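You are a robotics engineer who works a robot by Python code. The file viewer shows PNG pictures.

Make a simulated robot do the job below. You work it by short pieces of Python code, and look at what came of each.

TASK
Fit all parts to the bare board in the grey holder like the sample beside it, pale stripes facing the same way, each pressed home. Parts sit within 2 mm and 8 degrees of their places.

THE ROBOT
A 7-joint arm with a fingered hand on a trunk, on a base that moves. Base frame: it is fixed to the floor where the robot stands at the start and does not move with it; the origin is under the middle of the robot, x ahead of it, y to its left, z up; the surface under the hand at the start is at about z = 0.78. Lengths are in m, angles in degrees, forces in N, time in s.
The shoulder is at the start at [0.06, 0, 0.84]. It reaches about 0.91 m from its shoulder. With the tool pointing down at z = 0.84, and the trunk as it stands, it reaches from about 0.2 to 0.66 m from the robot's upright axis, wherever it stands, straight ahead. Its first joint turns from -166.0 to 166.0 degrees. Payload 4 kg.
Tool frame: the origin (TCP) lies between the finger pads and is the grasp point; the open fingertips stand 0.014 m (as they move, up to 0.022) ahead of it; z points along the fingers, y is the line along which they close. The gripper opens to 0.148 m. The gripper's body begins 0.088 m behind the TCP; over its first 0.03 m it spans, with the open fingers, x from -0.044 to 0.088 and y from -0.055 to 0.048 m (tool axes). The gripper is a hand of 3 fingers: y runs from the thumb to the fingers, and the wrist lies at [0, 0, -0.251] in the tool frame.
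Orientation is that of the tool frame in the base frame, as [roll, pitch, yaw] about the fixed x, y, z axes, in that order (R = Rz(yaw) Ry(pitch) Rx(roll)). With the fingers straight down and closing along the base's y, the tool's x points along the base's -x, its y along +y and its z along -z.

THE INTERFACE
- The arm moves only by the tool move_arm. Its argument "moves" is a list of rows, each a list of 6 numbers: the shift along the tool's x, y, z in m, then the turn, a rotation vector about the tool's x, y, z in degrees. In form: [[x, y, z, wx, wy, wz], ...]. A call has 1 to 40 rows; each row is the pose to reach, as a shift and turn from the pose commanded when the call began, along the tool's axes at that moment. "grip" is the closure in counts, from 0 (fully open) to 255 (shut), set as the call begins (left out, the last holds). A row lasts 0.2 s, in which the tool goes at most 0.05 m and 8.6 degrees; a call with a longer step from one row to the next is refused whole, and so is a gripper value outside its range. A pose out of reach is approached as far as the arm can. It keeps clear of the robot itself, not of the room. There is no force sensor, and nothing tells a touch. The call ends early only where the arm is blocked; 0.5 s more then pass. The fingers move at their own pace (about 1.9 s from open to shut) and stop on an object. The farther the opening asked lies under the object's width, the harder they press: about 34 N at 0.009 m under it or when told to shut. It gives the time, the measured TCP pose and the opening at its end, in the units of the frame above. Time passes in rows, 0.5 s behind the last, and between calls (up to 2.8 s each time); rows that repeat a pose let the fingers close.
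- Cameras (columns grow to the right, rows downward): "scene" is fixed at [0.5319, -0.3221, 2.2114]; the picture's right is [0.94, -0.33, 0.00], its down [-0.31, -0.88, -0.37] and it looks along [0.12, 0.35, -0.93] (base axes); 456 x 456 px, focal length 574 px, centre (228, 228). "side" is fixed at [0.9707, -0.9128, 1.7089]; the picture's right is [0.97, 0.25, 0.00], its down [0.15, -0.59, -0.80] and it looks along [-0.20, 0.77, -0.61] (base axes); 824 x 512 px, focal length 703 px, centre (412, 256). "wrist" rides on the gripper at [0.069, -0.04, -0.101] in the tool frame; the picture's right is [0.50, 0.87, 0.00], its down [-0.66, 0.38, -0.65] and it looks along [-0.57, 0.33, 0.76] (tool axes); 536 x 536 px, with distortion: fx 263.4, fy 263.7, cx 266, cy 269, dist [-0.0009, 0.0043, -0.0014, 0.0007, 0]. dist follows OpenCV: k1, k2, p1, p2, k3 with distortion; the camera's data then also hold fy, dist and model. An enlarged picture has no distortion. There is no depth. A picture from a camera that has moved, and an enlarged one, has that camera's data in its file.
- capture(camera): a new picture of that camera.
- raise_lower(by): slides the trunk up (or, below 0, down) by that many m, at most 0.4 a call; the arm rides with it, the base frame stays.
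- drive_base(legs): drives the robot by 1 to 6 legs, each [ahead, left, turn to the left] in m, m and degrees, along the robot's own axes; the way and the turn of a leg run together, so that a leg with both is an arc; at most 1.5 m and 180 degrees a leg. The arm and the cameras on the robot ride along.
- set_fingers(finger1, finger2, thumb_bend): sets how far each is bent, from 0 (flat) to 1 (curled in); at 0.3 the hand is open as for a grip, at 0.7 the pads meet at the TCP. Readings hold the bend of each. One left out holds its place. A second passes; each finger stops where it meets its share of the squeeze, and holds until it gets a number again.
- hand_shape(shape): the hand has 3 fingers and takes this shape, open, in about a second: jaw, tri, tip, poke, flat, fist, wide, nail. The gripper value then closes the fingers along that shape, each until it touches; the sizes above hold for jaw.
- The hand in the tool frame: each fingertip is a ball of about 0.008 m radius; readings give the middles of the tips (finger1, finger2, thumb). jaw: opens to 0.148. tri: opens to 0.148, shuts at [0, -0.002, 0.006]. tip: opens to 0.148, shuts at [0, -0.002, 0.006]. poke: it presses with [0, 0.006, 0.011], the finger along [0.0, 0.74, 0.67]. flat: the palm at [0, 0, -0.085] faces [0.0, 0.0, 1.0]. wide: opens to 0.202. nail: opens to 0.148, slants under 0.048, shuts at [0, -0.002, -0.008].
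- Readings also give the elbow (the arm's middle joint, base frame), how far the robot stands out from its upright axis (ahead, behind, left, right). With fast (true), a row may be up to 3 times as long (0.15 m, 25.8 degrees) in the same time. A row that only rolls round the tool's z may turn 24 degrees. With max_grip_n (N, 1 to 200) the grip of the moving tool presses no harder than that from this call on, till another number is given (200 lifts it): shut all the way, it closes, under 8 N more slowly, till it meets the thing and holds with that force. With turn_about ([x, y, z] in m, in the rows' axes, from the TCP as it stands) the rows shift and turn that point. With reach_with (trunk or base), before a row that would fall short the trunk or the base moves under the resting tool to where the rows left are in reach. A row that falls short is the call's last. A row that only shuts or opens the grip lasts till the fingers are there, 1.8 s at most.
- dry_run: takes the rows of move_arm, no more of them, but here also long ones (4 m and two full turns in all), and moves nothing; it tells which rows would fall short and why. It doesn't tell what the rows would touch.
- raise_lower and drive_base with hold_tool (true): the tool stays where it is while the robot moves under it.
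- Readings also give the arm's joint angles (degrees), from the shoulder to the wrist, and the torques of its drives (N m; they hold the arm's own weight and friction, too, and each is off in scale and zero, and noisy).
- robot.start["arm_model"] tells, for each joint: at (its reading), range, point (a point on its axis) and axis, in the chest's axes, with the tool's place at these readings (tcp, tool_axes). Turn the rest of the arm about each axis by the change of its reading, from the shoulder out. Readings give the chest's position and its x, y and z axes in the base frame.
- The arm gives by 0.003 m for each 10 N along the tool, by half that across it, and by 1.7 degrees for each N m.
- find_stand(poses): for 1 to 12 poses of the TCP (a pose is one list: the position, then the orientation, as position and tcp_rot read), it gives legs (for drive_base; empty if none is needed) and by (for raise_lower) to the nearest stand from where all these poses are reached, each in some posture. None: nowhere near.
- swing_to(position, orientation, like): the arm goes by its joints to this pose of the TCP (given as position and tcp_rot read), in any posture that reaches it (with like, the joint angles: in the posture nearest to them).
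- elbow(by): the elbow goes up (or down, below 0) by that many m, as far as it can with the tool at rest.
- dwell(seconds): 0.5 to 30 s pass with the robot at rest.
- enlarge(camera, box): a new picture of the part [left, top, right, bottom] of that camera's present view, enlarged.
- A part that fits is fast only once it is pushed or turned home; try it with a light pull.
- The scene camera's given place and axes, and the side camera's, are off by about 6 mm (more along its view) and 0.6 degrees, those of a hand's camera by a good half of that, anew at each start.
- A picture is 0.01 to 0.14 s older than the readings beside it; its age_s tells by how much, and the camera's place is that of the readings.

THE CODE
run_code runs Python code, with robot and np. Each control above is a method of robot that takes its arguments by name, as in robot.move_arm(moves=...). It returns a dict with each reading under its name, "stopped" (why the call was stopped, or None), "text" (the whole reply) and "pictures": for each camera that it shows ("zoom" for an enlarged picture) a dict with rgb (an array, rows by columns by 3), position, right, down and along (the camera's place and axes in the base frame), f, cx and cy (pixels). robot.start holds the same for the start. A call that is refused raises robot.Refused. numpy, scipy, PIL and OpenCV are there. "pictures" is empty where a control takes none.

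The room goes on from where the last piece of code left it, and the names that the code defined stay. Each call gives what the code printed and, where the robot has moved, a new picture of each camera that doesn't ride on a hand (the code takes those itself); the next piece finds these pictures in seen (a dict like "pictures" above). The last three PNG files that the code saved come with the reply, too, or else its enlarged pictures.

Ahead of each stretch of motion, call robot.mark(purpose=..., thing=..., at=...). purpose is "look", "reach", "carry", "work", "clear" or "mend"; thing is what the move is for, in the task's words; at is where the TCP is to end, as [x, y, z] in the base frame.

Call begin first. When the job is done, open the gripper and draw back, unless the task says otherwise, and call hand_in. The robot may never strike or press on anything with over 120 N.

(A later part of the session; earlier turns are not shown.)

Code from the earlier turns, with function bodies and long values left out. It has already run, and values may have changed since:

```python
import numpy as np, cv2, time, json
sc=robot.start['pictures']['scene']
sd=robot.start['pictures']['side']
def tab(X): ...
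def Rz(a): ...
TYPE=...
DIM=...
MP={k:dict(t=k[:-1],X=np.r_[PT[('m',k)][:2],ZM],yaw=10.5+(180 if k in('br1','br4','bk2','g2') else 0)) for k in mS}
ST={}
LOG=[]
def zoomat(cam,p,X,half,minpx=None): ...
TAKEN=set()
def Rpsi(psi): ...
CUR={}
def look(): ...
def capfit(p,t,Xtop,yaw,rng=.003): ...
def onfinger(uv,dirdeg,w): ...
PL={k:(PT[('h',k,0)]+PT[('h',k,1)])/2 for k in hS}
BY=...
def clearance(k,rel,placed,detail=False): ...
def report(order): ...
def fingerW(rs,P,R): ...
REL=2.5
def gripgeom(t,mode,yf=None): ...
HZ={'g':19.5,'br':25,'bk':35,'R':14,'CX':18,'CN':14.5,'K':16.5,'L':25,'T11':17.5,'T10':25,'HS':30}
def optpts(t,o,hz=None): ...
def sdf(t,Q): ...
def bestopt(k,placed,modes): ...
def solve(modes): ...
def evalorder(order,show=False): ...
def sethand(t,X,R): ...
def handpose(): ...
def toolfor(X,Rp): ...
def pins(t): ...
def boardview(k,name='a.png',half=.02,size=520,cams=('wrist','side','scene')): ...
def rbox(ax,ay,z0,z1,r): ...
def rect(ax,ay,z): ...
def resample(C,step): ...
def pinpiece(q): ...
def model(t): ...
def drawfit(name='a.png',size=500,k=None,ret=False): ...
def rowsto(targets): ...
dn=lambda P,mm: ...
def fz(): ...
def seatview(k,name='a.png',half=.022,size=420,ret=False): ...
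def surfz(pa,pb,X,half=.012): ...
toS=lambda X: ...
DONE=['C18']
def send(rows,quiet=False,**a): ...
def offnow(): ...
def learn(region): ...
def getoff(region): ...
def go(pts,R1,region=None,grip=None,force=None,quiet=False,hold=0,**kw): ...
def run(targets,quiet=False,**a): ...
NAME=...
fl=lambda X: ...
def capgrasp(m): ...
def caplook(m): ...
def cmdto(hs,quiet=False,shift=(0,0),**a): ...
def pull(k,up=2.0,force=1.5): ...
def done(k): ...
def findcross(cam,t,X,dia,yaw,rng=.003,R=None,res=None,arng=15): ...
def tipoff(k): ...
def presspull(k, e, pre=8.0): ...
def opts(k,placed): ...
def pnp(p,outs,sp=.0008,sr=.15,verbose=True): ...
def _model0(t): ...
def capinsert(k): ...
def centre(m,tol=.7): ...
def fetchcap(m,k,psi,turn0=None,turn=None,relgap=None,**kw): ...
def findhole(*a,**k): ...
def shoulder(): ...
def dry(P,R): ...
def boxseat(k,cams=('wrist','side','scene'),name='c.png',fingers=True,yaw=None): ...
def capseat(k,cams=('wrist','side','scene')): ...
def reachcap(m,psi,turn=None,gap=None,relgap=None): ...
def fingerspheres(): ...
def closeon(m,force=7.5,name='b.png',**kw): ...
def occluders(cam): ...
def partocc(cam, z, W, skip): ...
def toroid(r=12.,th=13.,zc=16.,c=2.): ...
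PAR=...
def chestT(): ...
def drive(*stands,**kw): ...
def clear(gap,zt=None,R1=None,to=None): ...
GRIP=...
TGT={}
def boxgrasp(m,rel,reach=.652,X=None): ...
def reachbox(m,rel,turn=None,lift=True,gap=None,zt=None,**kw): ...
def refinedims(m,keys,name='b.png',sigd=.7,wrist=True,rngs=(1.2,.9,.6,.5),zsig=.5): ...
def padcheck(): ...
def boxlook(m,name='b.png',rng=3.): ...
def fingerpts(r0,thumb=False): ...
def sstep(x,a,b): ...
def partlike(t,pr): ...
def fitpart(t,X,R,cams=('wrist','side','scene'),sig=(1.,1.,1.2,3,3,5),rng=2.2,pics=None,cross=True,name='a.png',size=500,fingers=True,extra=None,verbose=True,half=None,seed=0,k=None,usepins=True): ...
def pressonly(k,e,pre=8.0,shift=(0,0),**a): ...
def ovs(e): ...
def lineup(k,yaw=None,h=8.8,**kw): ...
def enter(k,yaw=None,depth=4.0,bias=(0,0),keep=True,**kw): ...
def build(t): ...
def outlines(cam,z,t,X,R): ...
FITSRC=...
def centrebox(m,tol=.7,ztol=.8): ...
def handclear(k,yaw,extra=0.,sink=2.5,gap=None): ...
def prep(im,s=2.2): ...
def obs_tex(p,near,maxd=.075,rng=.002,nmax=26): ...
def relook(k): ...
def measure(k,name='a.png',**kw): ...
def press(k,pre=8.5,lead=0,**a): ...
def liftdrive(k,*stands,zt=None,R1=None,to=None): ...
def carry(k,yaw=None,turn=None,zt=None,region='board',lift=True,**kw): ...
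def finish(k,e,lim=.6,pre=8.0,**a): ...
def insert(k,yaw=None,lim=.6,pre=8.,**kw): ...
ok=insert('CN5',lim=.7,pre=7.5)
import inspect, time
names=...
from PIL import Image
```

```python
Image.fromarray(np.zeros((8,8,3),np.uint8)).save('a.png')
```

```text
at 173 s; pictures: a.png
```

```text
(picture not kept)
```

```python
Image.fromarray(np.zeros((8,8,3),np.uint8)).save('a.png')
```

```text
at 173 s; pictures: a.png
```

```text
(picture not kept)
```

```python
print({k:((PL[k]-PL['CN5'])@Rz(BY)*1000).round(1) for k in ('R1','CX3','L2','C6','C7','HS9','T10','T11','HS12','K8')})
clear(.026,zt=.875)
P,R=boxgrasp('R',-180)
robot.mark(purpose='reach',thing=NAME['R'],at=fl(MP['R']['X']+[0,0,.014]))
drive((0.163,-0.355,0.))
GRIP['R']['hz']=14.3
e=reachbox('R',-180,lift=False,gap=26,zt=.875)
boxseat('CN5',('side','scene'))
```

```text
{'R1': array([122. ,  -1.9,   0. ]), 'CX3': array([84. ,  0.1,  0. ]), 'L2': array([44., -2.,  0.]), 'C6': array([115. , -47.8,   0. ]), 'C7': array([ 74. , -46.9,   0. ]), 'HS9': array([122. , -99.7,   0. ]), 'T10': array([ 76. , -99.8,   0. ]), 'T11': array([ 24. , -95.9,   0. ]), 'HS12': array([ 122. , -161.7,    0. ]), 'K8': array([ 36. , -45.9,   0. ])}
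R distance 0.788 lean 32.0
base [ 0.1624 -0.3169 -0.0215] t 181.2 stopped in leg 1: the robot was blocked (the scanner: something stands in the base's way); the commanded pose is now the measured one reading-CMD [ 0.8  1.6 -1.3]
R distance 0.651 lean 0.0
t 184.9 P [0.9642, -0.1747, 0.8113] rot [179.7, -0.3, 10.2] gap 0.0257 q [5.4, 79.0, -32.1, 34.0, 33.0, 71.8, 75.1] tq [-0.52, -19.27, -1.91, -3.5, 0.03, -0.1, -0.06]  
camera shift [ 1.32 -0.6  -0.21] error mm [2.34 0.72 1.5 ]
offset mat [ 2.7  1.6 -0.3] [-0.41 -0.13  0.12]
CN5 seat (outline) [-0.03 -0.07  0.55] tilt [-0.1  0.2] yaw -0.2
at 185 s; pictures: scene, side, b.png, c.png
```

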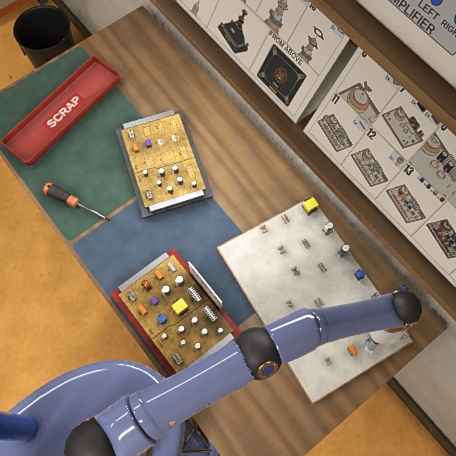

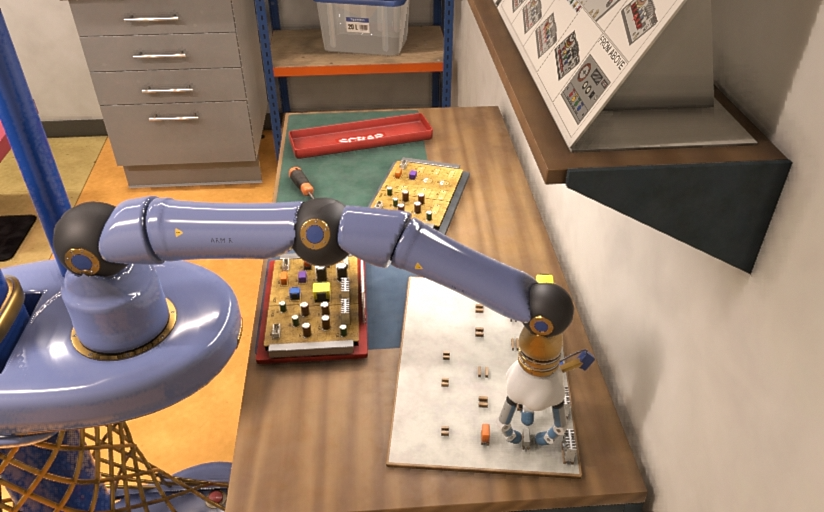

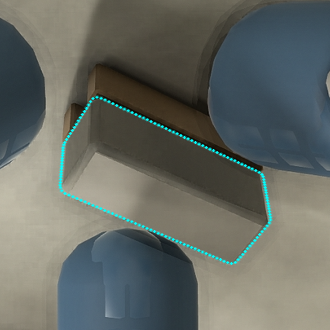

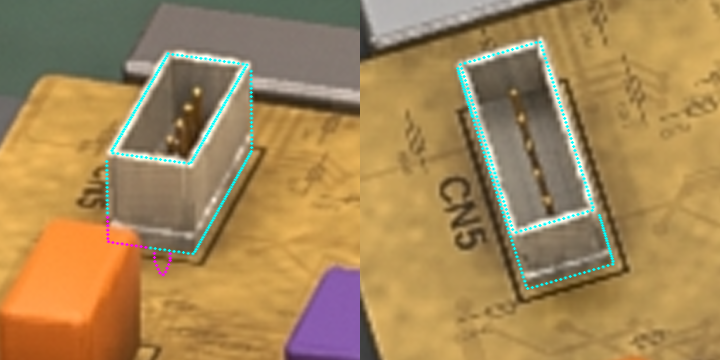

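```python
for l in LOG[-3:]:
    print({k:l[k] for k in l if k not in ('text',)})
print(LOG[-2].get('text'))
print([ (round(l['clock'],1), l['stopped']) for l in LOG if l['stopped']])
a=robot.capture(camera='scene')['pictures']['scene']['rgb'];b=robot.capture(camera='side')['pictures']['side']['rgb']
z=robot.enlarge(camera='scene',box=[0,300,230,456])['pictures']['zoom']['rgb'];Image.fromarray(z).save('a.png')
z=robot.enlarge(camera='side',box=[0,280,300,512])['pictures']['zoom']['rgb'];Image.fromarray(z).save('b.png')
Image.fromarray(CUR['p']['rgb']).save('c.png')
```

```text
{'stopped': None, 'clock': 174.4, 'position': [0.5615, 0.5681, 0.8761], 'tcp_rot': [179.6, -2.2, -1.2], 'finger_gap': 0.0249, 'shape': 'jaw', 'bend': [0.63, 0.63, 0.63], 'fingertips': [[0.0183, 0.0106, 0.0058], [-0.0174, 0.0093, 0.0064], [-0.0001, -0.0208, 0.0051]], 'joint angles': [-54.9, 63.4, -38.5, 60.8, 35.4, 65.6, 129.7], 'joint torques': [-0.28, -17.12, -3.74, -3.68, -0.06, -0.01, 0.04], 'elbow': [0.3214, 0.3644, 1.2275], "joints allow a turn about the tool's z of": [50.0, -340.0], 'trunk travel left (down, up)': [-0.535, 0.055], 'robot x, y, heading': [0.1556, 0.0479, 18.8], 'stands out': [0.656, 0.298, 0.423, 0.293], 'chest position': [0.157, 0.0485, 1.1], 'chest axes': [[0.9447, 0.328, -0.0001], [-0.328, 0.9447, -0.0002], [0.0, 0.0002, 1.0]]}
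{'stopped': "stopped in leg 1: the robot was blocked (the scanner: something stands in the base's way); the commanded pose is now the measured one", 'clock': 181.2, 'position': [0.6648, 0.2725, 0.8752], 'tcp_rot': [179.6, -2.1, -1.3], 'finger_gap': 0.0256, 'shape': 'jaw', 'bend': [0.63, 0.63, 0.63], 'fingertips': [[0.0183, 0.0106, 0.0058], [-0.0174, 0.0093, 0.0064], [-0.0001, -0.0208, 0.0051]], 'joint angles': [-54.8, 63.5, -38.5, 60.5, 35.4, 65.7, 129.8], 'joint torques': [-0.14, -17.07, -3.66, -3.24, -0.04, -0.14, -0.05], 'elbow': [0.4217, 0.0676, 1.2221], 'trunk travel left (down, up)': [-0.536, 0.054], 'robot x, y, heading': [0.2574, -0.2468, 18.9], 'stands out': [0.656, 0.299, 0.424, 0.299], 'chest position': [0.2567, -0.2468, 1.1001], 'chest axes': [[0.9456, 0.3252, -0.0001], [-0.3252, 0.9456, -0.0002], [0.0, 0.0002, 1.0]], 'stopped in leg 1': "the robot was blocked (the scanner: something stands in the base's way); the commanded pose is now the measured one"}
{'stopped': None, 'clock': 184.9, 'position': [0.9642, -0.1747, 0.8113], 'tcp_rot': [179.7, -0.3, 10.2], 'finger_gap': 0.0257, 'shape': 'jaw', 'bend': [0.63, 0.63, 0.63], 'fingertips': [[0.0183, 0.0106, 0.0058], [-0.0174, 0.0093, 0.0064], [-0.0001, -0.0208, 0.0051]], 'joint angles': [5.4, 79.0, -32.1, 34.0, 33.0, 71.8, 75.1], 'joint torques': [-0.52, -19.27, -1.91, -3.5, 0.03, -0.1, -0.06], 'elbow': [0.6446, -0.166, 1.1344], "joints allow a turn about the tool's z of": [100.0, -260.0], 'trunk travel left (down, up)': [-0.536, 0.054], 'robot x, y, heading': [0.2574, -0.2468, 18.9], 'stands out': [0.792, 0.299, 0.337, 0.299], 'chest position': [0.2565, -0.2478, 1.1004], 'chest axes': [[0.9457, 0.3252, -0.0001], [-0.3252, 0.9457, -0.0001], [0.0001, 0.0001, 1.0]]}
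clock: 181.2
position: [0.6648, 0.2725, 0.8752]
tcp_rot: [179.6, -2.1, -1.3]
finger_gap: 0.0256
shape: jaw
bend: [0.63, 0.63, 0.63]
fingertips: [[0.0183, 0.0106, 0.0058], [-0.0174, 0.0093, 0.0064], [-0.0001, -0.0208, 0.0051]]
joint angles: [-54.8, 63.5, -38.5, 60.5, 35.4, 65.7, 129.8]
joint torques: [-0.14, -17.07, -3.66, -3.24, -0.04, -0.14, -0.05]
elbow: [0.4217, 0.0676, 1.2221]
trunk travel left (down, up): [-0.536, 0.054]
robot x, y, heading: [0.2574, -0.2468, 18.9]
stands out: [0.656, 0.299, 0.424, 0.299]
chest position: [0.2567, -0.2468, 1.1001]
chest axes: [[0.9456, 0.3252, -0.0001], [-0.3252, 0.9456, -0.0002], [0.0, 0.0002, 1.0]]
stopped in leg 1: the robot was blocked (the scanner: something stands in the base's way); the commanded pose is now the measured one
[(181.2, "stopped in leg 1: the robot was blocked (the scanner: something stands in the base's way); the commanded pose is now the measured one")]
at 185 s; pictures: a.png, b.png, c.png
```

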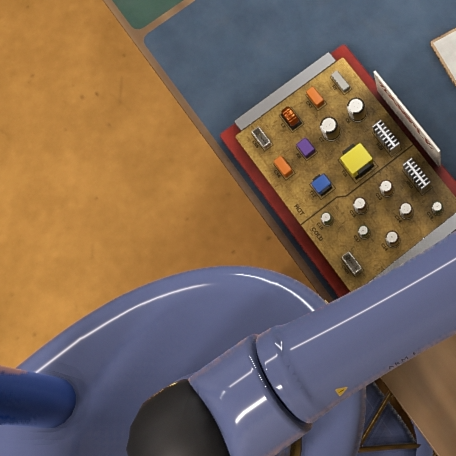

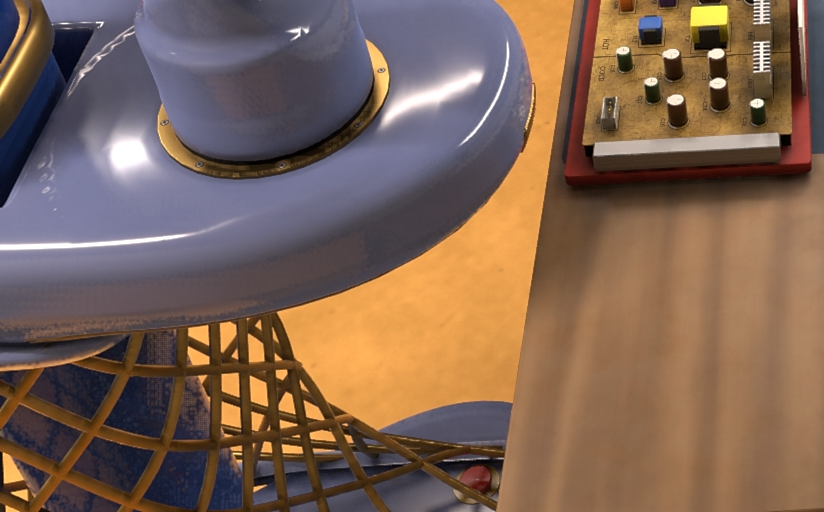

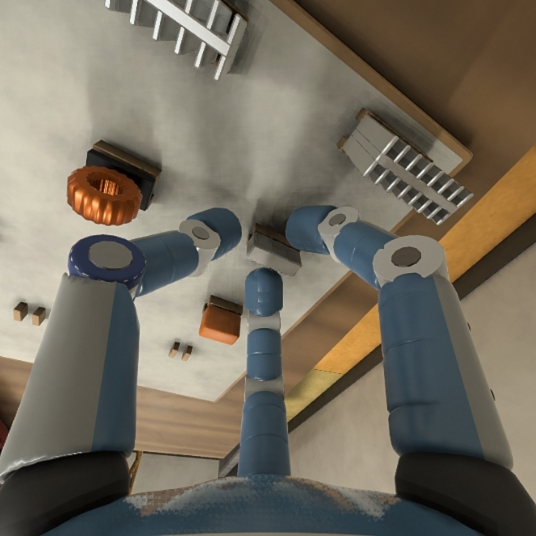

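```python
refinedims('R',['a','b','h','r'],name='c.png')
P,R=boxgrasp('R',-180);TGT.update(P=P,R=R);print('err',((CUR['P']-P)*1000).round(2))
```

```text
R {'a': 9.6, 'b': 27.49, 'h': 11.92, 'r': 1.13} xy [-0.25 -0.13] cam [-0.45 -0.44 -0.03] rms 0.106
R distance 0.651 lean 0.0
err [2.15 0.41 1.47]
at 185 s; pictures: c.png
```

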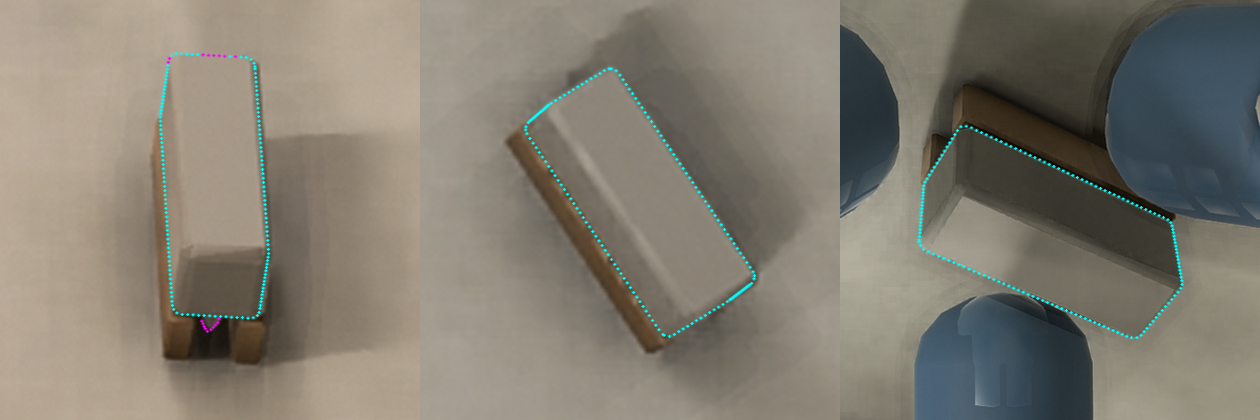

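```python
DIM['R']=(9.6,27.5,11.9);GRIP['R']['hz']=14.8
P,R=boxgrasp('R',-180);TGT.update(P=P,R=R)
e=centrebox('R')
if np.hypot(*e[:2])<1.0: X,R=closeon('R',cams=('wrist','side'),name='a.png')
```

```text
R distance 0.651 lean 0.0
t 185.3 P [0.9633, -0.175, 0.8119] rot [179.7, -0.3, 10.2] gap 0.0257 q [4.9, 78.2, -32.0, 36.0, 33.0, 70.8, 74.6] tq [-0.64, -19.37, -2.17, -3.78, 0.04, -0.06, -0.08]  
camera shift [-0.99 -1.11 -0.01] error mm [0.02 0.92 0.9 ]
t 186.8 P [0.9634, -0.1753, 0.8116] rot [179.7, -0.3, 10.2] gap 0.0106 q [5.0, 78.2, -32.0, 35.9, 33.0, 70.9, 74.6] tq [-0.21, -18.82, -2.19, -3.38, 0.0, -0.08, -0.02]  
[[0.0107, 0.0052, 0.0053], [-0.0099, 0.0053, 0.0047], [-0.0008, -0.0105, 0.0049]]
fit R d [ 0.81  0.38  0.   -1.12 -1.12 -0.03] n {'wrist': 62, 'side': 95}  yaw 10.48 tilt [-1.12  1.12] sd tips [0.18 0.16 0.09]
in hand [ 0.71  7.74 15.04]
at 187 s; pictures: scene, side, a.png
```

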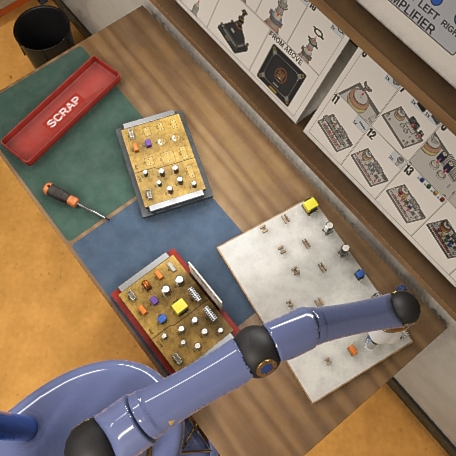

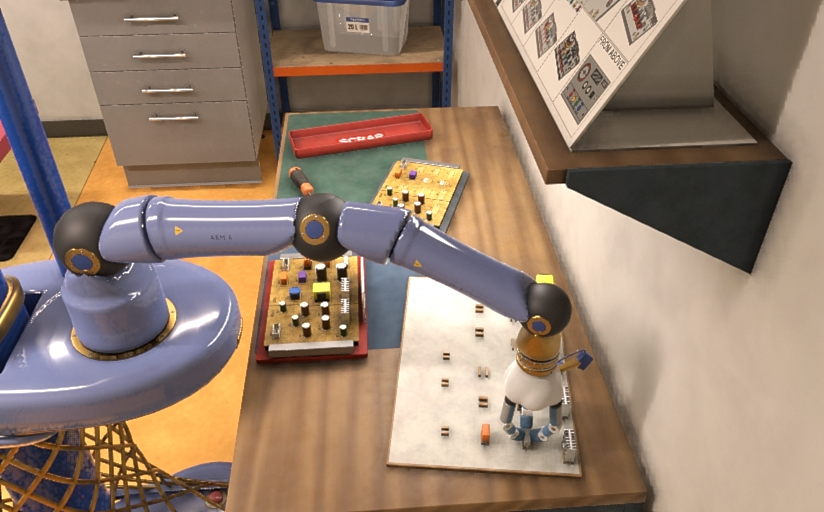

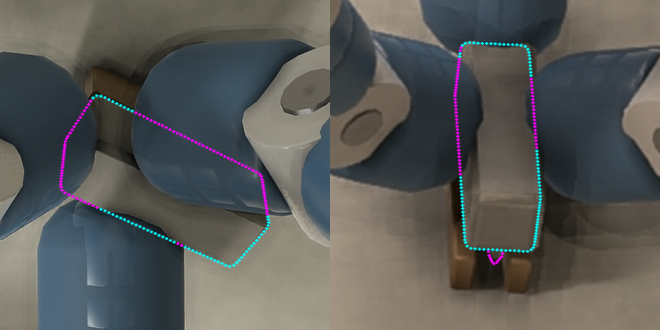

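```python
for l in LOG:
    if l['clock']>118: print(l['clock'],l['position'][2],l['finger_gap'],l['fingertips'])
z=zoomat('side',sd,MP['R']['X']+[0,0,.008],.03);Image.fromarray(z['rgb']).save('a.png')
z=zoomat('wrist',CUR['p'],MP['R']['X']+[0,0,.008],.03);Image.fromarray(z['rgb']).save('b.png')
```

```text
118.3 0.8244 0.0131 [[0.0121, 0.0051, 0.0048], [-0.011, 0.0056, 0.0051], [-0.0002, -0.011, 0.0051]]
119.7 0.8282 0.0132 [[0.0132, 0.008, 0.0062], [-0.0115, 0.007, 0.0062], [-0.0004, -0.0133, 0.0044]]
124.1 0.8121 0.0352 [[0.0221, 0.0128, 0.0063], [-0.0214, 0.0127, 0.0062], [0.0001, -0.0257, 0.0057]]
124.6 0.8116 0.0352 [[0.0221, 0.0128, 0.0063], [-0.0214, 0.0127, 0.0062], [0.0001, -0.0257, 0.0057]]
126.3 0.8115 0.0116 [[0.0176, 0.0087, 0.0052], [-0.0157, 0.0073, 0.0055], [-0.0003, -0.0059, 0.0047]]
132.4 0.837 0.0103 [[0.0162, 0.0086, 0.0047], [-0.0136, 0.0081, 0.0052], [-0.0001, -0.0046, 0.0049]]
133.2 0.8347 0.0103 [[0.0163, 0.0106, 0.0054], [-0.0136, 0.0081, 0.0052], [-0.0001, -0.0046, 0.0049]]
134.5 0.8293 0.0106 [[0.0162, 0.0091, 0.0051], [-0.0136, 0.0081, 0.0052], [-0.0006, -0.0049, 0.0036]]
135.9 0.8241 0.0109 [[0.0162, 0.0091, 0.0051], [-0.015, 0.0076, 0.0053], [0.0008, -0.0035, 0.0046]]
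137.3 0.8268 0.0102 [[0.0178, 0.0101, 0.0061], [-0.0167, 0.0077, 0.006], [0.0006, -0.0058, 0.0053]]
138.4 0.8698 0.0322 [[0.0208, 0.0111, 0.0055], [-0.0209, 0.0111, 0.0064], [-0.0002, -0.0242, 0.0064]]
140.0 0.87 0.0322 [[0.0208, 0.0111, 0.0055], [-0.0209, 0.0111, 0.0064], [-0.0002, -0.0242, 0.0064]]
143.6 0.8096 0.0272 [[0.0176, 0.0098, 0.0058], [-0.0182, 0.0115, 0.006], [0.0004, -0.0224, 0.0057]]
144.0 0.813 0.0272 [[0.0176, 0.0098, 0.0058], [-0.0182, 0.0115, 0.006], [0.0004, -0.0224, 0.0057]]
144.5 0.811 0.0272 [[0.0176, 0.0098, 0.0058], [-0.0182, 0.0115, 0.006], [0.0004, -0.0224, 0.0057]]
145.9 0.8109 0.0102 [[0.0113, 0.0067, 0.0061], [-0.011, 0.0056, 0.0057], [0.0006, -0.0129, 0.0055]]
152.6 0.8361 0.0097 [[0.0108, 0.0074, 0.0064], [-0.0103, 0.007, 0.0058], [-0.0012, -0.0122, 0.0059]]
153.7 0.8307 0.0097 [[0.0108, 0.0074, 0.0064], [-0.0103, 0.007, 0.0058], [-0.0003, -0.0124, 0.0058]]
155.4 0.8244 0.01 [[0.0108, 0.0074, 0.0064], [-0.0103, 0.007, 0.0058], [0.0007, -0.012, 0.0059]]
156.6 0.8292 0.0111 [[0.0118, 0.0069, 0.0062], [-0.0124, 0.007, 0.0066], [-0.0004, -0.0143, 0.0069]]
160.4 0.815 0.0267 [[0.0178, 0.0103, 0.0057], [-0.0182, 0.01, 0.0059], [0.0, -0.0212, 0.0049]]
160.9 0.8133 0.0267 [[0.0178, 0.0103, 0.0057], [-0.0182, 0.01, 0.0059], [0.0, -0.0212, 0.0049]]
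162.1 0.8136 0.0104 [[0.0112, 0.0059, 0.0057], [-0.0101, 0.0054, 0.0062], [0.0002, -0.0124, 0.0054]]
163.3 0.8726 0.0104 [[0.0112, 0.0059, 0.0057], [-0.0101, 0.0054, 0.0062], [0.0002, -0.0124, 0.0054]]
165.7 0.873 0.0106 [[0.0112, 0.0059, 0.0057], [-0.0101, 0.0054, 0.0062], [0.0002, -0.0124, 0.0054]]
169.0 0.8391 0.011 [[0.0112, 0.0059, 0.0057], [-0.0111, 0.007, 0.0048], [0.0002, -0.0124, 0.0054]]
169.8 0.8343 0.0108 [[0.0112, 0.0059, 0.0057], [-0.0111, 0.007, 0.0048], [0.0002, -0.0124, 0.0054]]
171.0 0.8288 0.0108 [[0.0112, 0.0059, 0.0057], [-0.0111, 0.007, 0.0048], [0.0002, -0.0124, 0.0054]]
172.3 0.8245 0.0113 [[0.0109, 0.0056, 0.0052], [-0.0103, 0.006, 0.0051], [0.0002, -0.0124, 0.0054]]
173.4 0.8278 0.0106 [[0.0119, 0.0073, 0.0062], [-0.0111, 0.006, 0.0062], [0.0002, -0.0128, 0.0063]]
174.4 0.8761 0.0249 [[0.0183, 0.0106, 0.0058], [-0.0174, 0.0093, 0.0064], [-0.0001, -0.0208, 0.0051]]
181.2 0.8752 0.0256 [[0.0183, 0.0106, 0.0058], [-0.0174, 0.0093, 0.0064], [-0.0001, -0.0208, 0.0051]]
184.9 0.8113 0.0257 [[0.0183, 0.0106, 0.0058], [-0.0174, 0.0093, 0.0064], [-0.0001, -0.0208, 0.0051]]
185.3 0.8119 0.0257 [[0.0183, 0.0106, 0.0058], [-0.0174, 0.0093, 0.0064], [-0.0001, -0.0208, 0.0051]]
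186.8 0.8116 0.0106 [[0.0107, 0.0052, 0.0053], [-0.0099, 0.0053, 0.0047], [-0.0008, -0.0105, 0.0049]]
at 187 s; pictures: a.png, b.png
```

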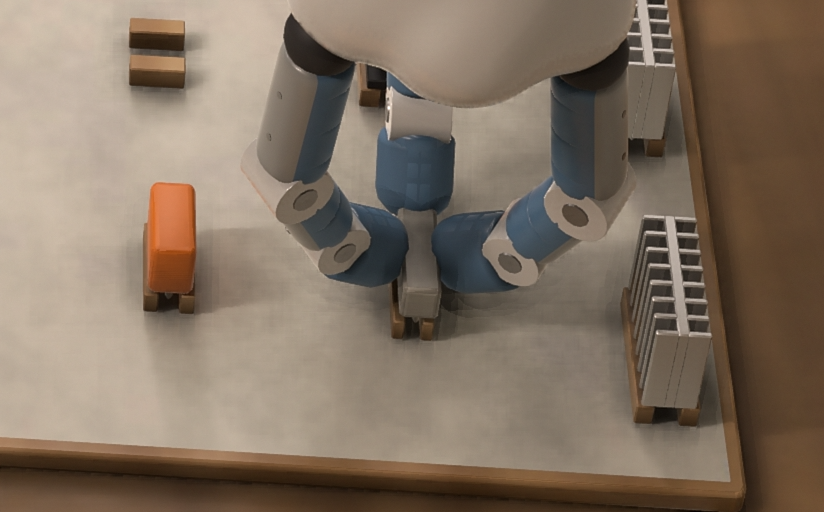

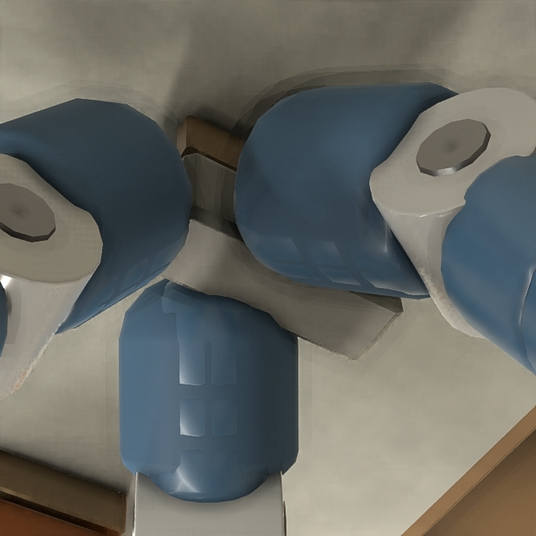

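```python
liftdrive('R1',(0.163,0.12,0.),zt=.875)
X,R=carry('R1',lift=False,zt=.875)
```

```text
base [ 0.163   0.1266 -0.2045] t 191.0  reading-CMD [4.4 2.1 0.7]
t 193.6 P [0.6881, 0.5669, 0.8384] rot [-179.0, 0.8, -1.6] gap 0.01 q [-27.5, 72.3, -30.7, 43.9, 32.5, 69.8, 115.2] tq [-0.43, -18.18, -2.36, -3.84, 0.04, -0.07, -0.05]  
pnp n 17  d [ 1.78  0.21 -0.08 -0.13  0.    0.14] rms 0.23 tool [0.6898 0.5662 0.8398] psi 178.53 lean [-0.71  0.89]
fit R d [-0.34 -0.88 -0.43 -0.23  0.54  0.51] n {'wrist': 68, 'side': 117, 'scene': 108}  yaw -0.75 tilt [0.71 0.36] sd tips [0.1  0.11 0.07]
R1 underside [ 5.78 -0.03 12.21] pin tips [ 5.7  -0.07  5.61] in hand [ 0.34  8.66 15.46] slip [-0.37  0.93  0.42]
offset board [4.9 1.1 0.3] [-0.38  0.34  0.01]
at 194 s; pictures: scene, side, a.png
```

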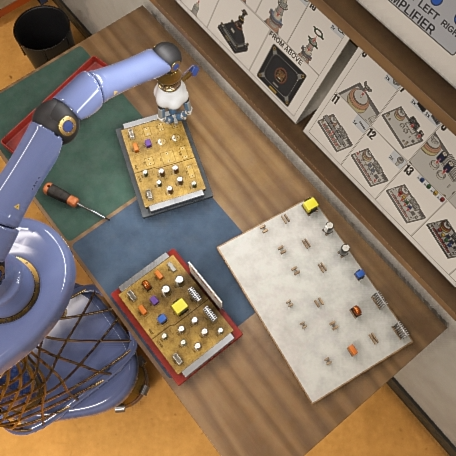

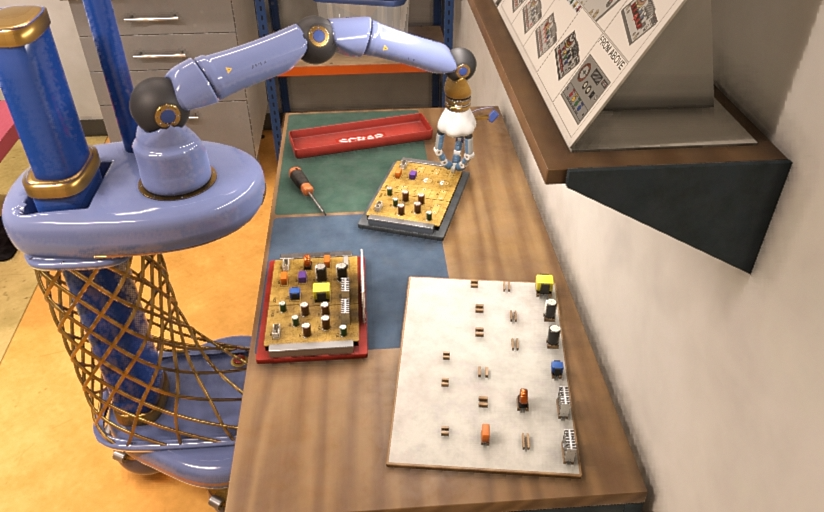

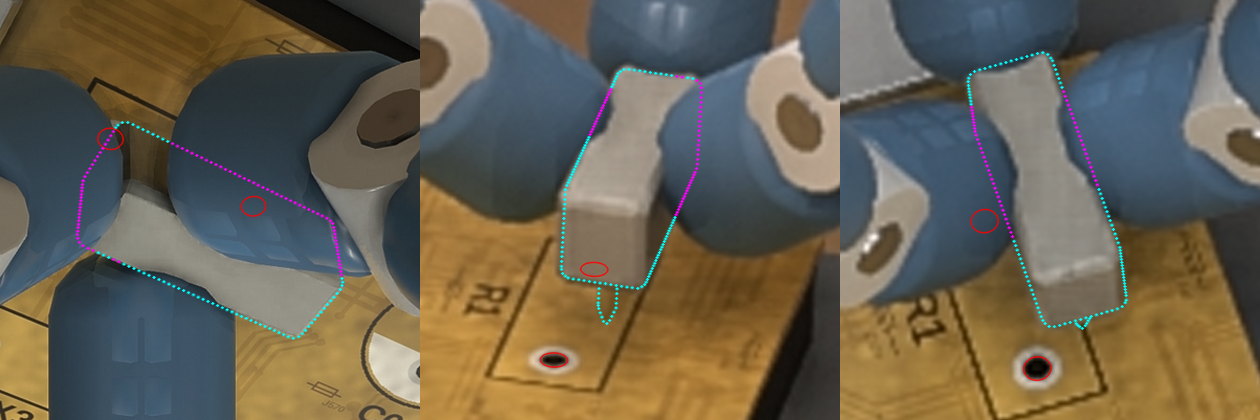

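```python
ok=insert('R1',lim=.6);print(ok)
```

```text
t 194.3 P [0.6826, 0.5677, 0.8353] rot [-178.6, 0.1, -1.5] gap 0.01 q [-29.6, 71.1, -33.0, 48.4, 35.2, 67.3, 113.3] tq [-0.51, -18.09, -3.22, -3.46, -0.03, -0.05, 0.06]  
pnp n 16  d [ 1.72 -1.54  0.79 -0.1  -0.02  0.02] rms 0.35 tool [0.6848 0.5657 0.8377] psi 178.54 lean [-0.04  1.29]
fit R d [ 0.08 -0.08 -0.01  0.11 -0.13  0.06] n {'wrist': 69, 'side': 118, 'scene': 106}  yaw -0.68 tilt [-0.08 -0.15] sd tips [0.1  0.11 0.07]
R1 underside [ 1.01 -0.42 10.05] pin tips [ 1.02 -0.4   3.45] in hand [ 0.44  8.73 15.46] slip [0.1  0.07 0.01]
t 195.3 P [0.682, 0.5661, 0.8311] rot [-178.7, 0.0, -1.5] gap 0.0095 q [-29.8, 71.5, -32.8, 48.6, 35.2, 66.7, 113.4] tq [-0.64, -16.71, -2.14, -2.99, -0.03, 0.08, 0.03]  
pnp n 16  d [ 1.68  0.14  0.56 -0.03  0.08  0.07] rms 0.33 tool [0.6833 0.5665 0.8324] psi 178.56 lean [-0.    1.24]
fit R d [ 0.16 -0.31  0.34 -0.12 -0.04 -0.47] n {'wrist': 69, 'side': 114, 'scene': 99}  yaw -1.13 tilt [-0.16  0.02] sd tips [0.1  0.11 0.07]
R1 underside [-0.26 -0.04  5.08] pin tips [-0.24 -0.04 -1.52] in hand [ 0.61  9.04 15.11] slip [ 0.17  0.31 -0.35]
F 2.3
t 196.6 P [0.6816, 0.5679, 0.8252] rot [-178.7, -0.4, -1.5] gap 0.0106 q [-29.8, 71.8, -32.6, 49.2, 35.3, 65.5, 113.1] tq [-0.63, -9.73, -0.54, 0.12, -0.04, 1.1, -0.04]  
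pnp n 19  d [ 1.31 -1.56 -0.37  0.01  0.1   0.1 ] rms 0.24 tool [0.683  0.5655 0.826 ] psi 178.61 lean [0.31 1.32]
F 13.3 [[0.0105, 0.0045, 0.0051], [-0.01, 0.006, 0.0048], [-0.0008, -0.0105, 0.0049]]
R1 seat (outline) [-0.11 -0.44  0.02] tilt [-0.4  0.8] yaw 0.0
t 197.9 P [0.6814, 0.5666, 0.8278] rot [-178.6, 0.1, -1.5] gap 0.0106 q [-29.7, 71.5, -32.6, 48.9, 35.1, 66.3, 113.3] tq [-0.26, -20.23, -3.12, -4.02, -0.03, 0.13, -0.02]  
pnp n 19  d [ 1.7  -0.07  0.32 -0.12 -0.01  0.04] rms 0.24 tool [0.6832 0.566  0.8294] psi 178.55 lean [-0.05  1.22]
pull F -3.2 [[0.0124, 0.0055, 0.0067], [-0.0103, 0.0072, 0.0057], [0.0012, -0.0124, 0.0046]]
R1 seat (outline) [ 0.08 -0.33  0.11] tilt [-0.   0.1] yaw -0.2
True
at 198 s; pictures: scene, side, a.png, c.png
```

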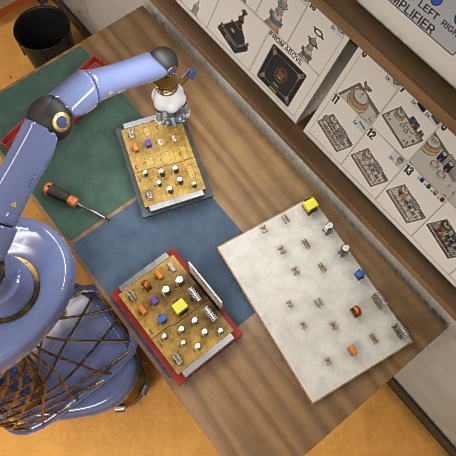

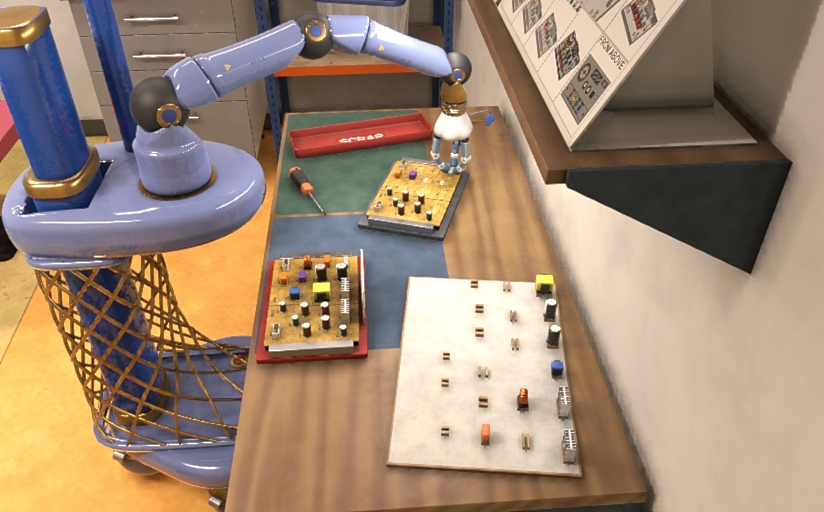

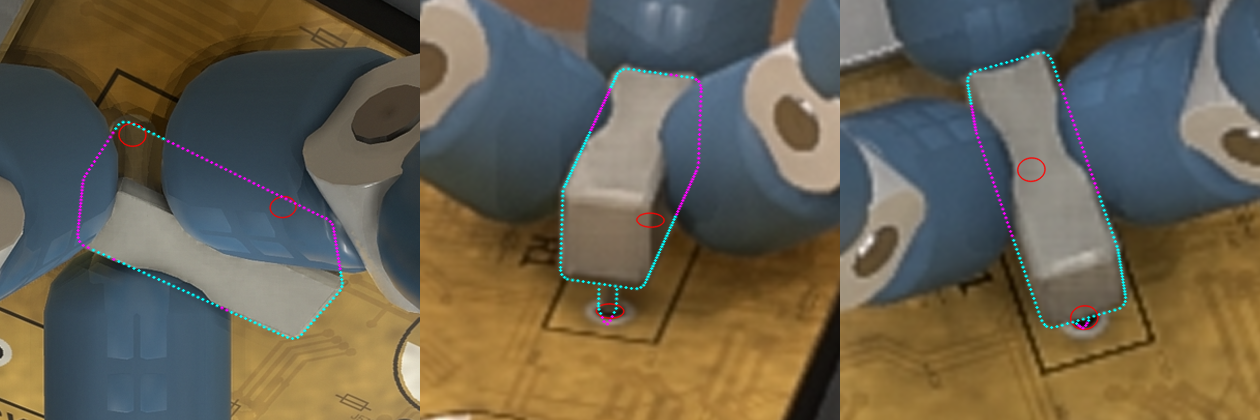

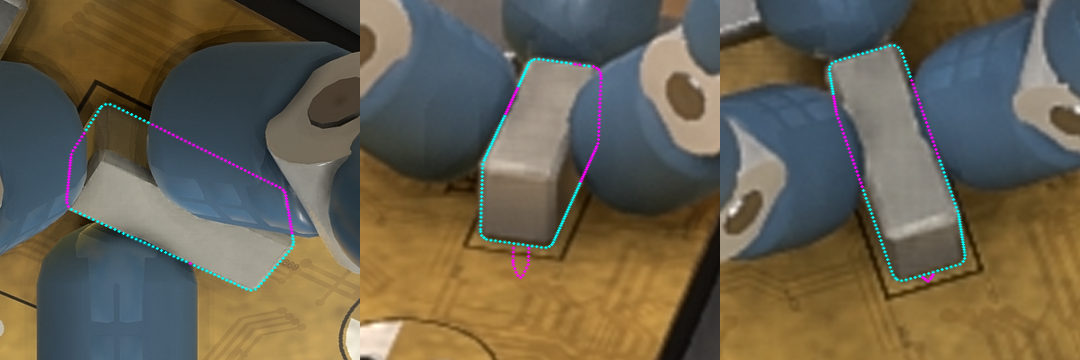

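```python
print('REL',REL, HZ)
def clr(k,rel,yc,hz,rf,rt,placed,sink=1.5):
    # rel: tool yaw relative to the board; yc: part centre along tool y; rf, rt: radial place of finger / thumb balls
    R=Rpsi(BY+rel);P=PL[k]+[0,0,(hz-sink)/1000]-R[:,1]*yc/1000;out={}
    for i,(a,r0) in enumerate(((30,rf),(150,rf),(270,rt))):
        e=Rz(a)[:,0];F=fingerpts(r0,i==2);W=P+(np.outer(F[:,0],e)+np.outer(-F[:,1],[0,0,1]))/1000@R.T
        for n in placed:
            if n==k: continue
            c=float((sdf(TYPE[n],(W-PL[n])@Rz(BY)*1000)-F[:,2]).min())
            if c<8: out[n,i]=round(c,1)
    return out
for rel in (0,180):
    for yc in (4,6):
        print('CX3',rel,yc,'held',clr('CX3',rel,yc,18.3,14,13,DONE),'open',clr('CX3',rel,yc,18.3,19,19,DONE,0))
for rel in (0,180):
    for yc in (3,5,7):
        print('L2',rel,yc,'held',clr('L2',rel,yc,24.5,16,15,DONE+['CX3']),'open',clr('L2',rel,yc,24.5,20,20,DONE+['CX3'],0))
opts('CX3',DONE);opts('L2',DONE+['CX3']);opts('L2',DONE);opts('CX3',DONE+['L2'])
z=zoomat('side',sd,MP['L']['X']+[0,0,.012],.03);Image.fromarray(z['rgb']).save('a.png')
z=zoomat('scene',sc,MP['L']['X']+[0,0,.012],.03);Image.fromarray(z['rgb']).save('b.png')
```

```text
REL 2.5 {'g': 19.5, 'br': 25, 'bk': 35, 'R': 14, 'CX': 18, 'CN': 14.5, 'K': 16.5, 'L': 25, 'T11': 17.5, 'T10': 25, 'HS': 30}
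CX3 0 4 held {('R1', 1): 2.3} open {('R1', 1): 0.2}
CX3 0 6 held {('R1', 1): 2.3} open {('R1', 1): 0.2}
CX3 180 4 held {('R1', 0): 2.3} open {('R1', 0): 0.2}
CX3 180 6 held {('R1', 0): 2.3} open {('R1', 0): 0.2}
L2 0 3 held {('CX3', 1): 1.9, ('K8', 2): 3.0} open {('CN5', 0): 7.5, ('CX3', 1): 0.6, ('K8', 2): -0.7}
L2 0 5 held {('CX3', 1): 1.9, ('K8', 2): 1.3} open {('CN5', 0): 7.5, ('CX3', 1): 0.6, ('K8', 2): -2.4}
L2 0 7 held {('CX3', 1): 1.9, ('K8', 2): -0.5} open {('CN5', 0): 7.5, ('CX3', 1): 0.6, ('K8', 2): -4.2}
L2 180 3 held {('CX3', 0): 2.1} open {('CX3', 0): 1.0, ('CN5', 1): 7.6}
L2 180 5 held {('CX3', 0): 1.9} open {('CX3', 0): 0.6, ('CN5', 1): 7.5}
L2 180 7 held {('CX3', 0): 1.9} open {('CX3', 0): 0.6, ('CN5', 1): 7.5}
CX3 [(0, 1.2), (180, 1.2), (90, 4.2)]
L2 [(0, 1.3)]
L2 [(0, 1.3)]
CX3 [(0, -5.7), (180, -7.2), (90, 4.2)]
at 198 s; pictures: a.png, b.png
```

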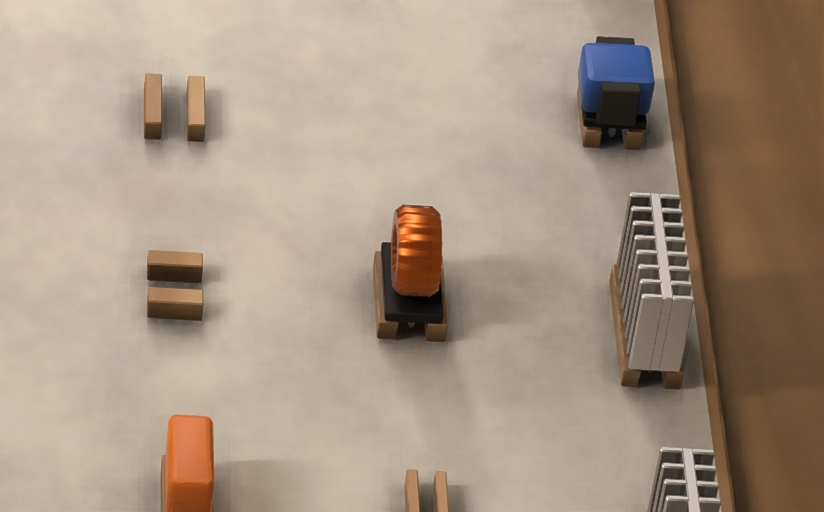

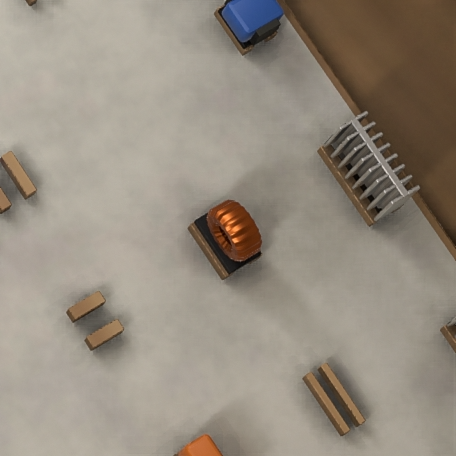

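```python
PAR['CX']['a']=11.3;build('CX');DIM['CX']=(11.3,23.8,17.6);GRIP['CX']['hz']=19.3
clear(.026,zt=.875)
robot.mark(purpose='reach',thing=NAME['CX'],at=fl(MP['CXb']['X']+[0,0,.019]))
drive((0.163,-0.195,0.))
e=reachbox('CXb',-180,lift=False,gap=27,zt=.875)
boxseat('R1',('side','scene'))
```

```text
base [ 0.1643 -0.1969  0.3046] t 201.2  reading-CMD [ 3.3 -0.1  0.6]
CXb distance 0.629 lean 0.0
t 205.1 P [0.9028, -0.1914, 0.8205] rot [-179.7, 0.3, 10.4] gap 0.0261 q [15.4, 72.3, -29.8, 47.3, 31.3, 66.8, 60.1] tq [-0.07, -17.92, -2.16, -4.08, 0.0, 0.01, -0.01]  
camera shift [-0.04 -0.46 -0.44] error mm [ 1.63 -2.77  5.25]
offset mat [ 2.7 -0.8  3.9] [-0.02  0.5   0.19]
R1 seat (outline) [ 0.33 -0.58  0.57] tilt [-1.3 -0.5] yaw -0.4
at 205 s; pictures: scene, side, b.png, c.png
```

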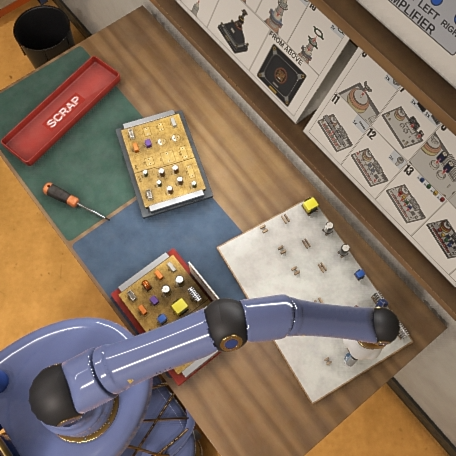

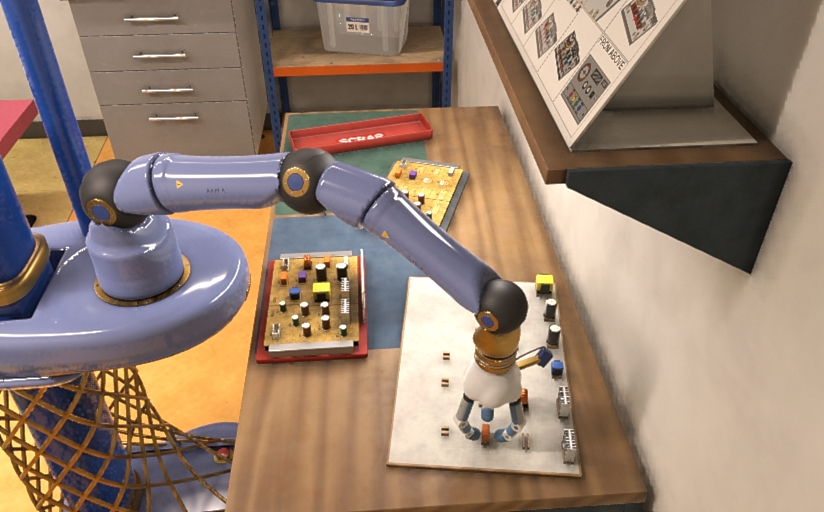

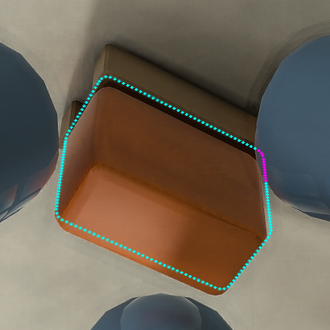

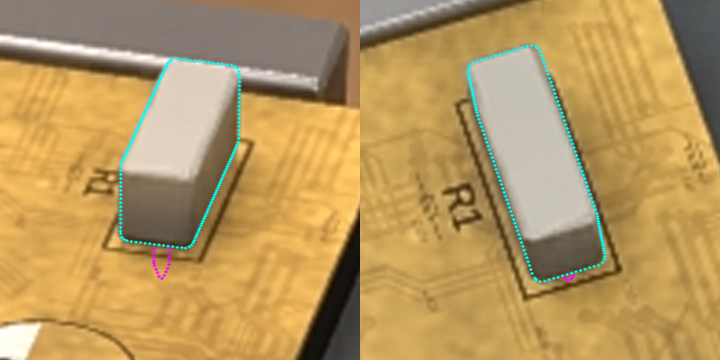

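```python
print(ST['chest position'], CUR['P'], TGT['P'])
refinedims('CXb',['a','b','h'],name='a.png',sigd=.3,rngs=(1.6,1.2,.9,.6,.5))
P,R=boxgrasp('CXb',-180);TGT.update(P=P,R=R);print('err',((CUR['P']-P)*1000).round(2))
```

```text
[0.2194, -0.1322, 1.0996] [ 0.9017 -0.1923  0.8221] [ 0.9001 -0.1895  0.8169]
CX {'a': 11.54, 'b': 23.65, 'h': 17.46} xy [-0.32 -0.06] cam [1.06 0.53 0.35] rms 0.062
CXb distance 0.629 lean 0.0
err [ 3.   -2.18  5.6 ]
at 205 s; pictures: a.png
```

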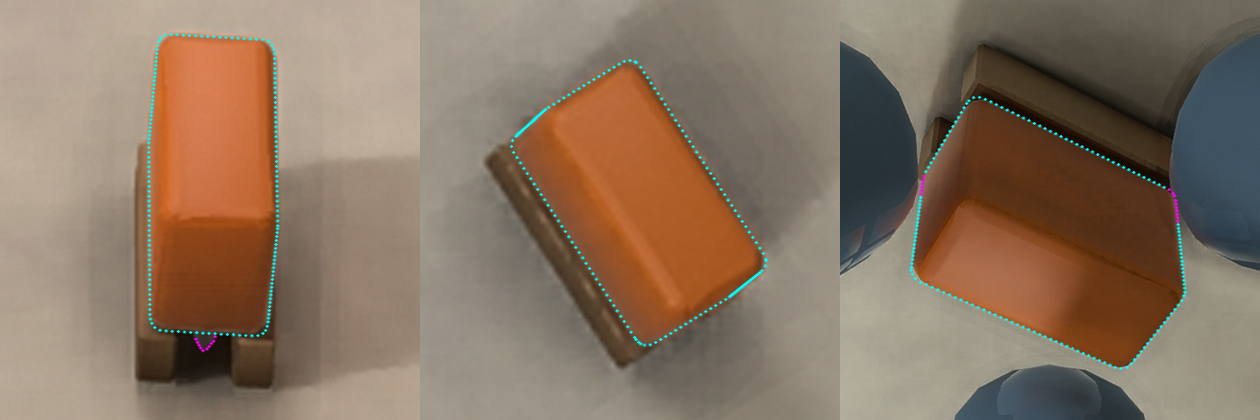

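```python
def boxlook2(m,rel,name='b.png',rngs=(1.6,1.2,.9,.6,.5),keys=(),**kw):
    look();refinedims(m,list(keys),name=name,rngs=rngs,**kw);P,R=boxgrasp(m,rel);TGT.update(P=P,R=R);e=(CUR['P']-P)*1000;print('error mm',e.round(2));return e
def nudge(e): run([(CUR['P']-np.r_[e[:2]-ovs(e[:2])*.7,e[2]*.8]/1000,CUR['R'])]*2)
e=(CUR['P']-TGT['P'])*1000
nudge(e);e=boxlook2('CXb',-180)
if np.hypot(*e[:2])<1.1 and abs(e[2])<1.3: X,R=closeon('CXb',cams=('wrist','side'),name='a.png')
```

```text
t 205.6 P [0.8986, -0.1894, 0.8158] rot [-179.7, 0.3, 10.4] gap 0.0261 q [14.9, 72.1, -29.7, 48.7, 31.4, 65.7, 59.8] tq [-0.68, -18.74, -2.9, -3.63, 0.0, -0.1, -0.03]  
CX {} xy [0.   0.01] cam [ 2.16 -1.4   0.64] rms 0.064
CXb distance 0.629 lean 0.0
error mm [ 0.86 -0.94  1.28]
at 206 s; pictures: scene, side, b.png
```

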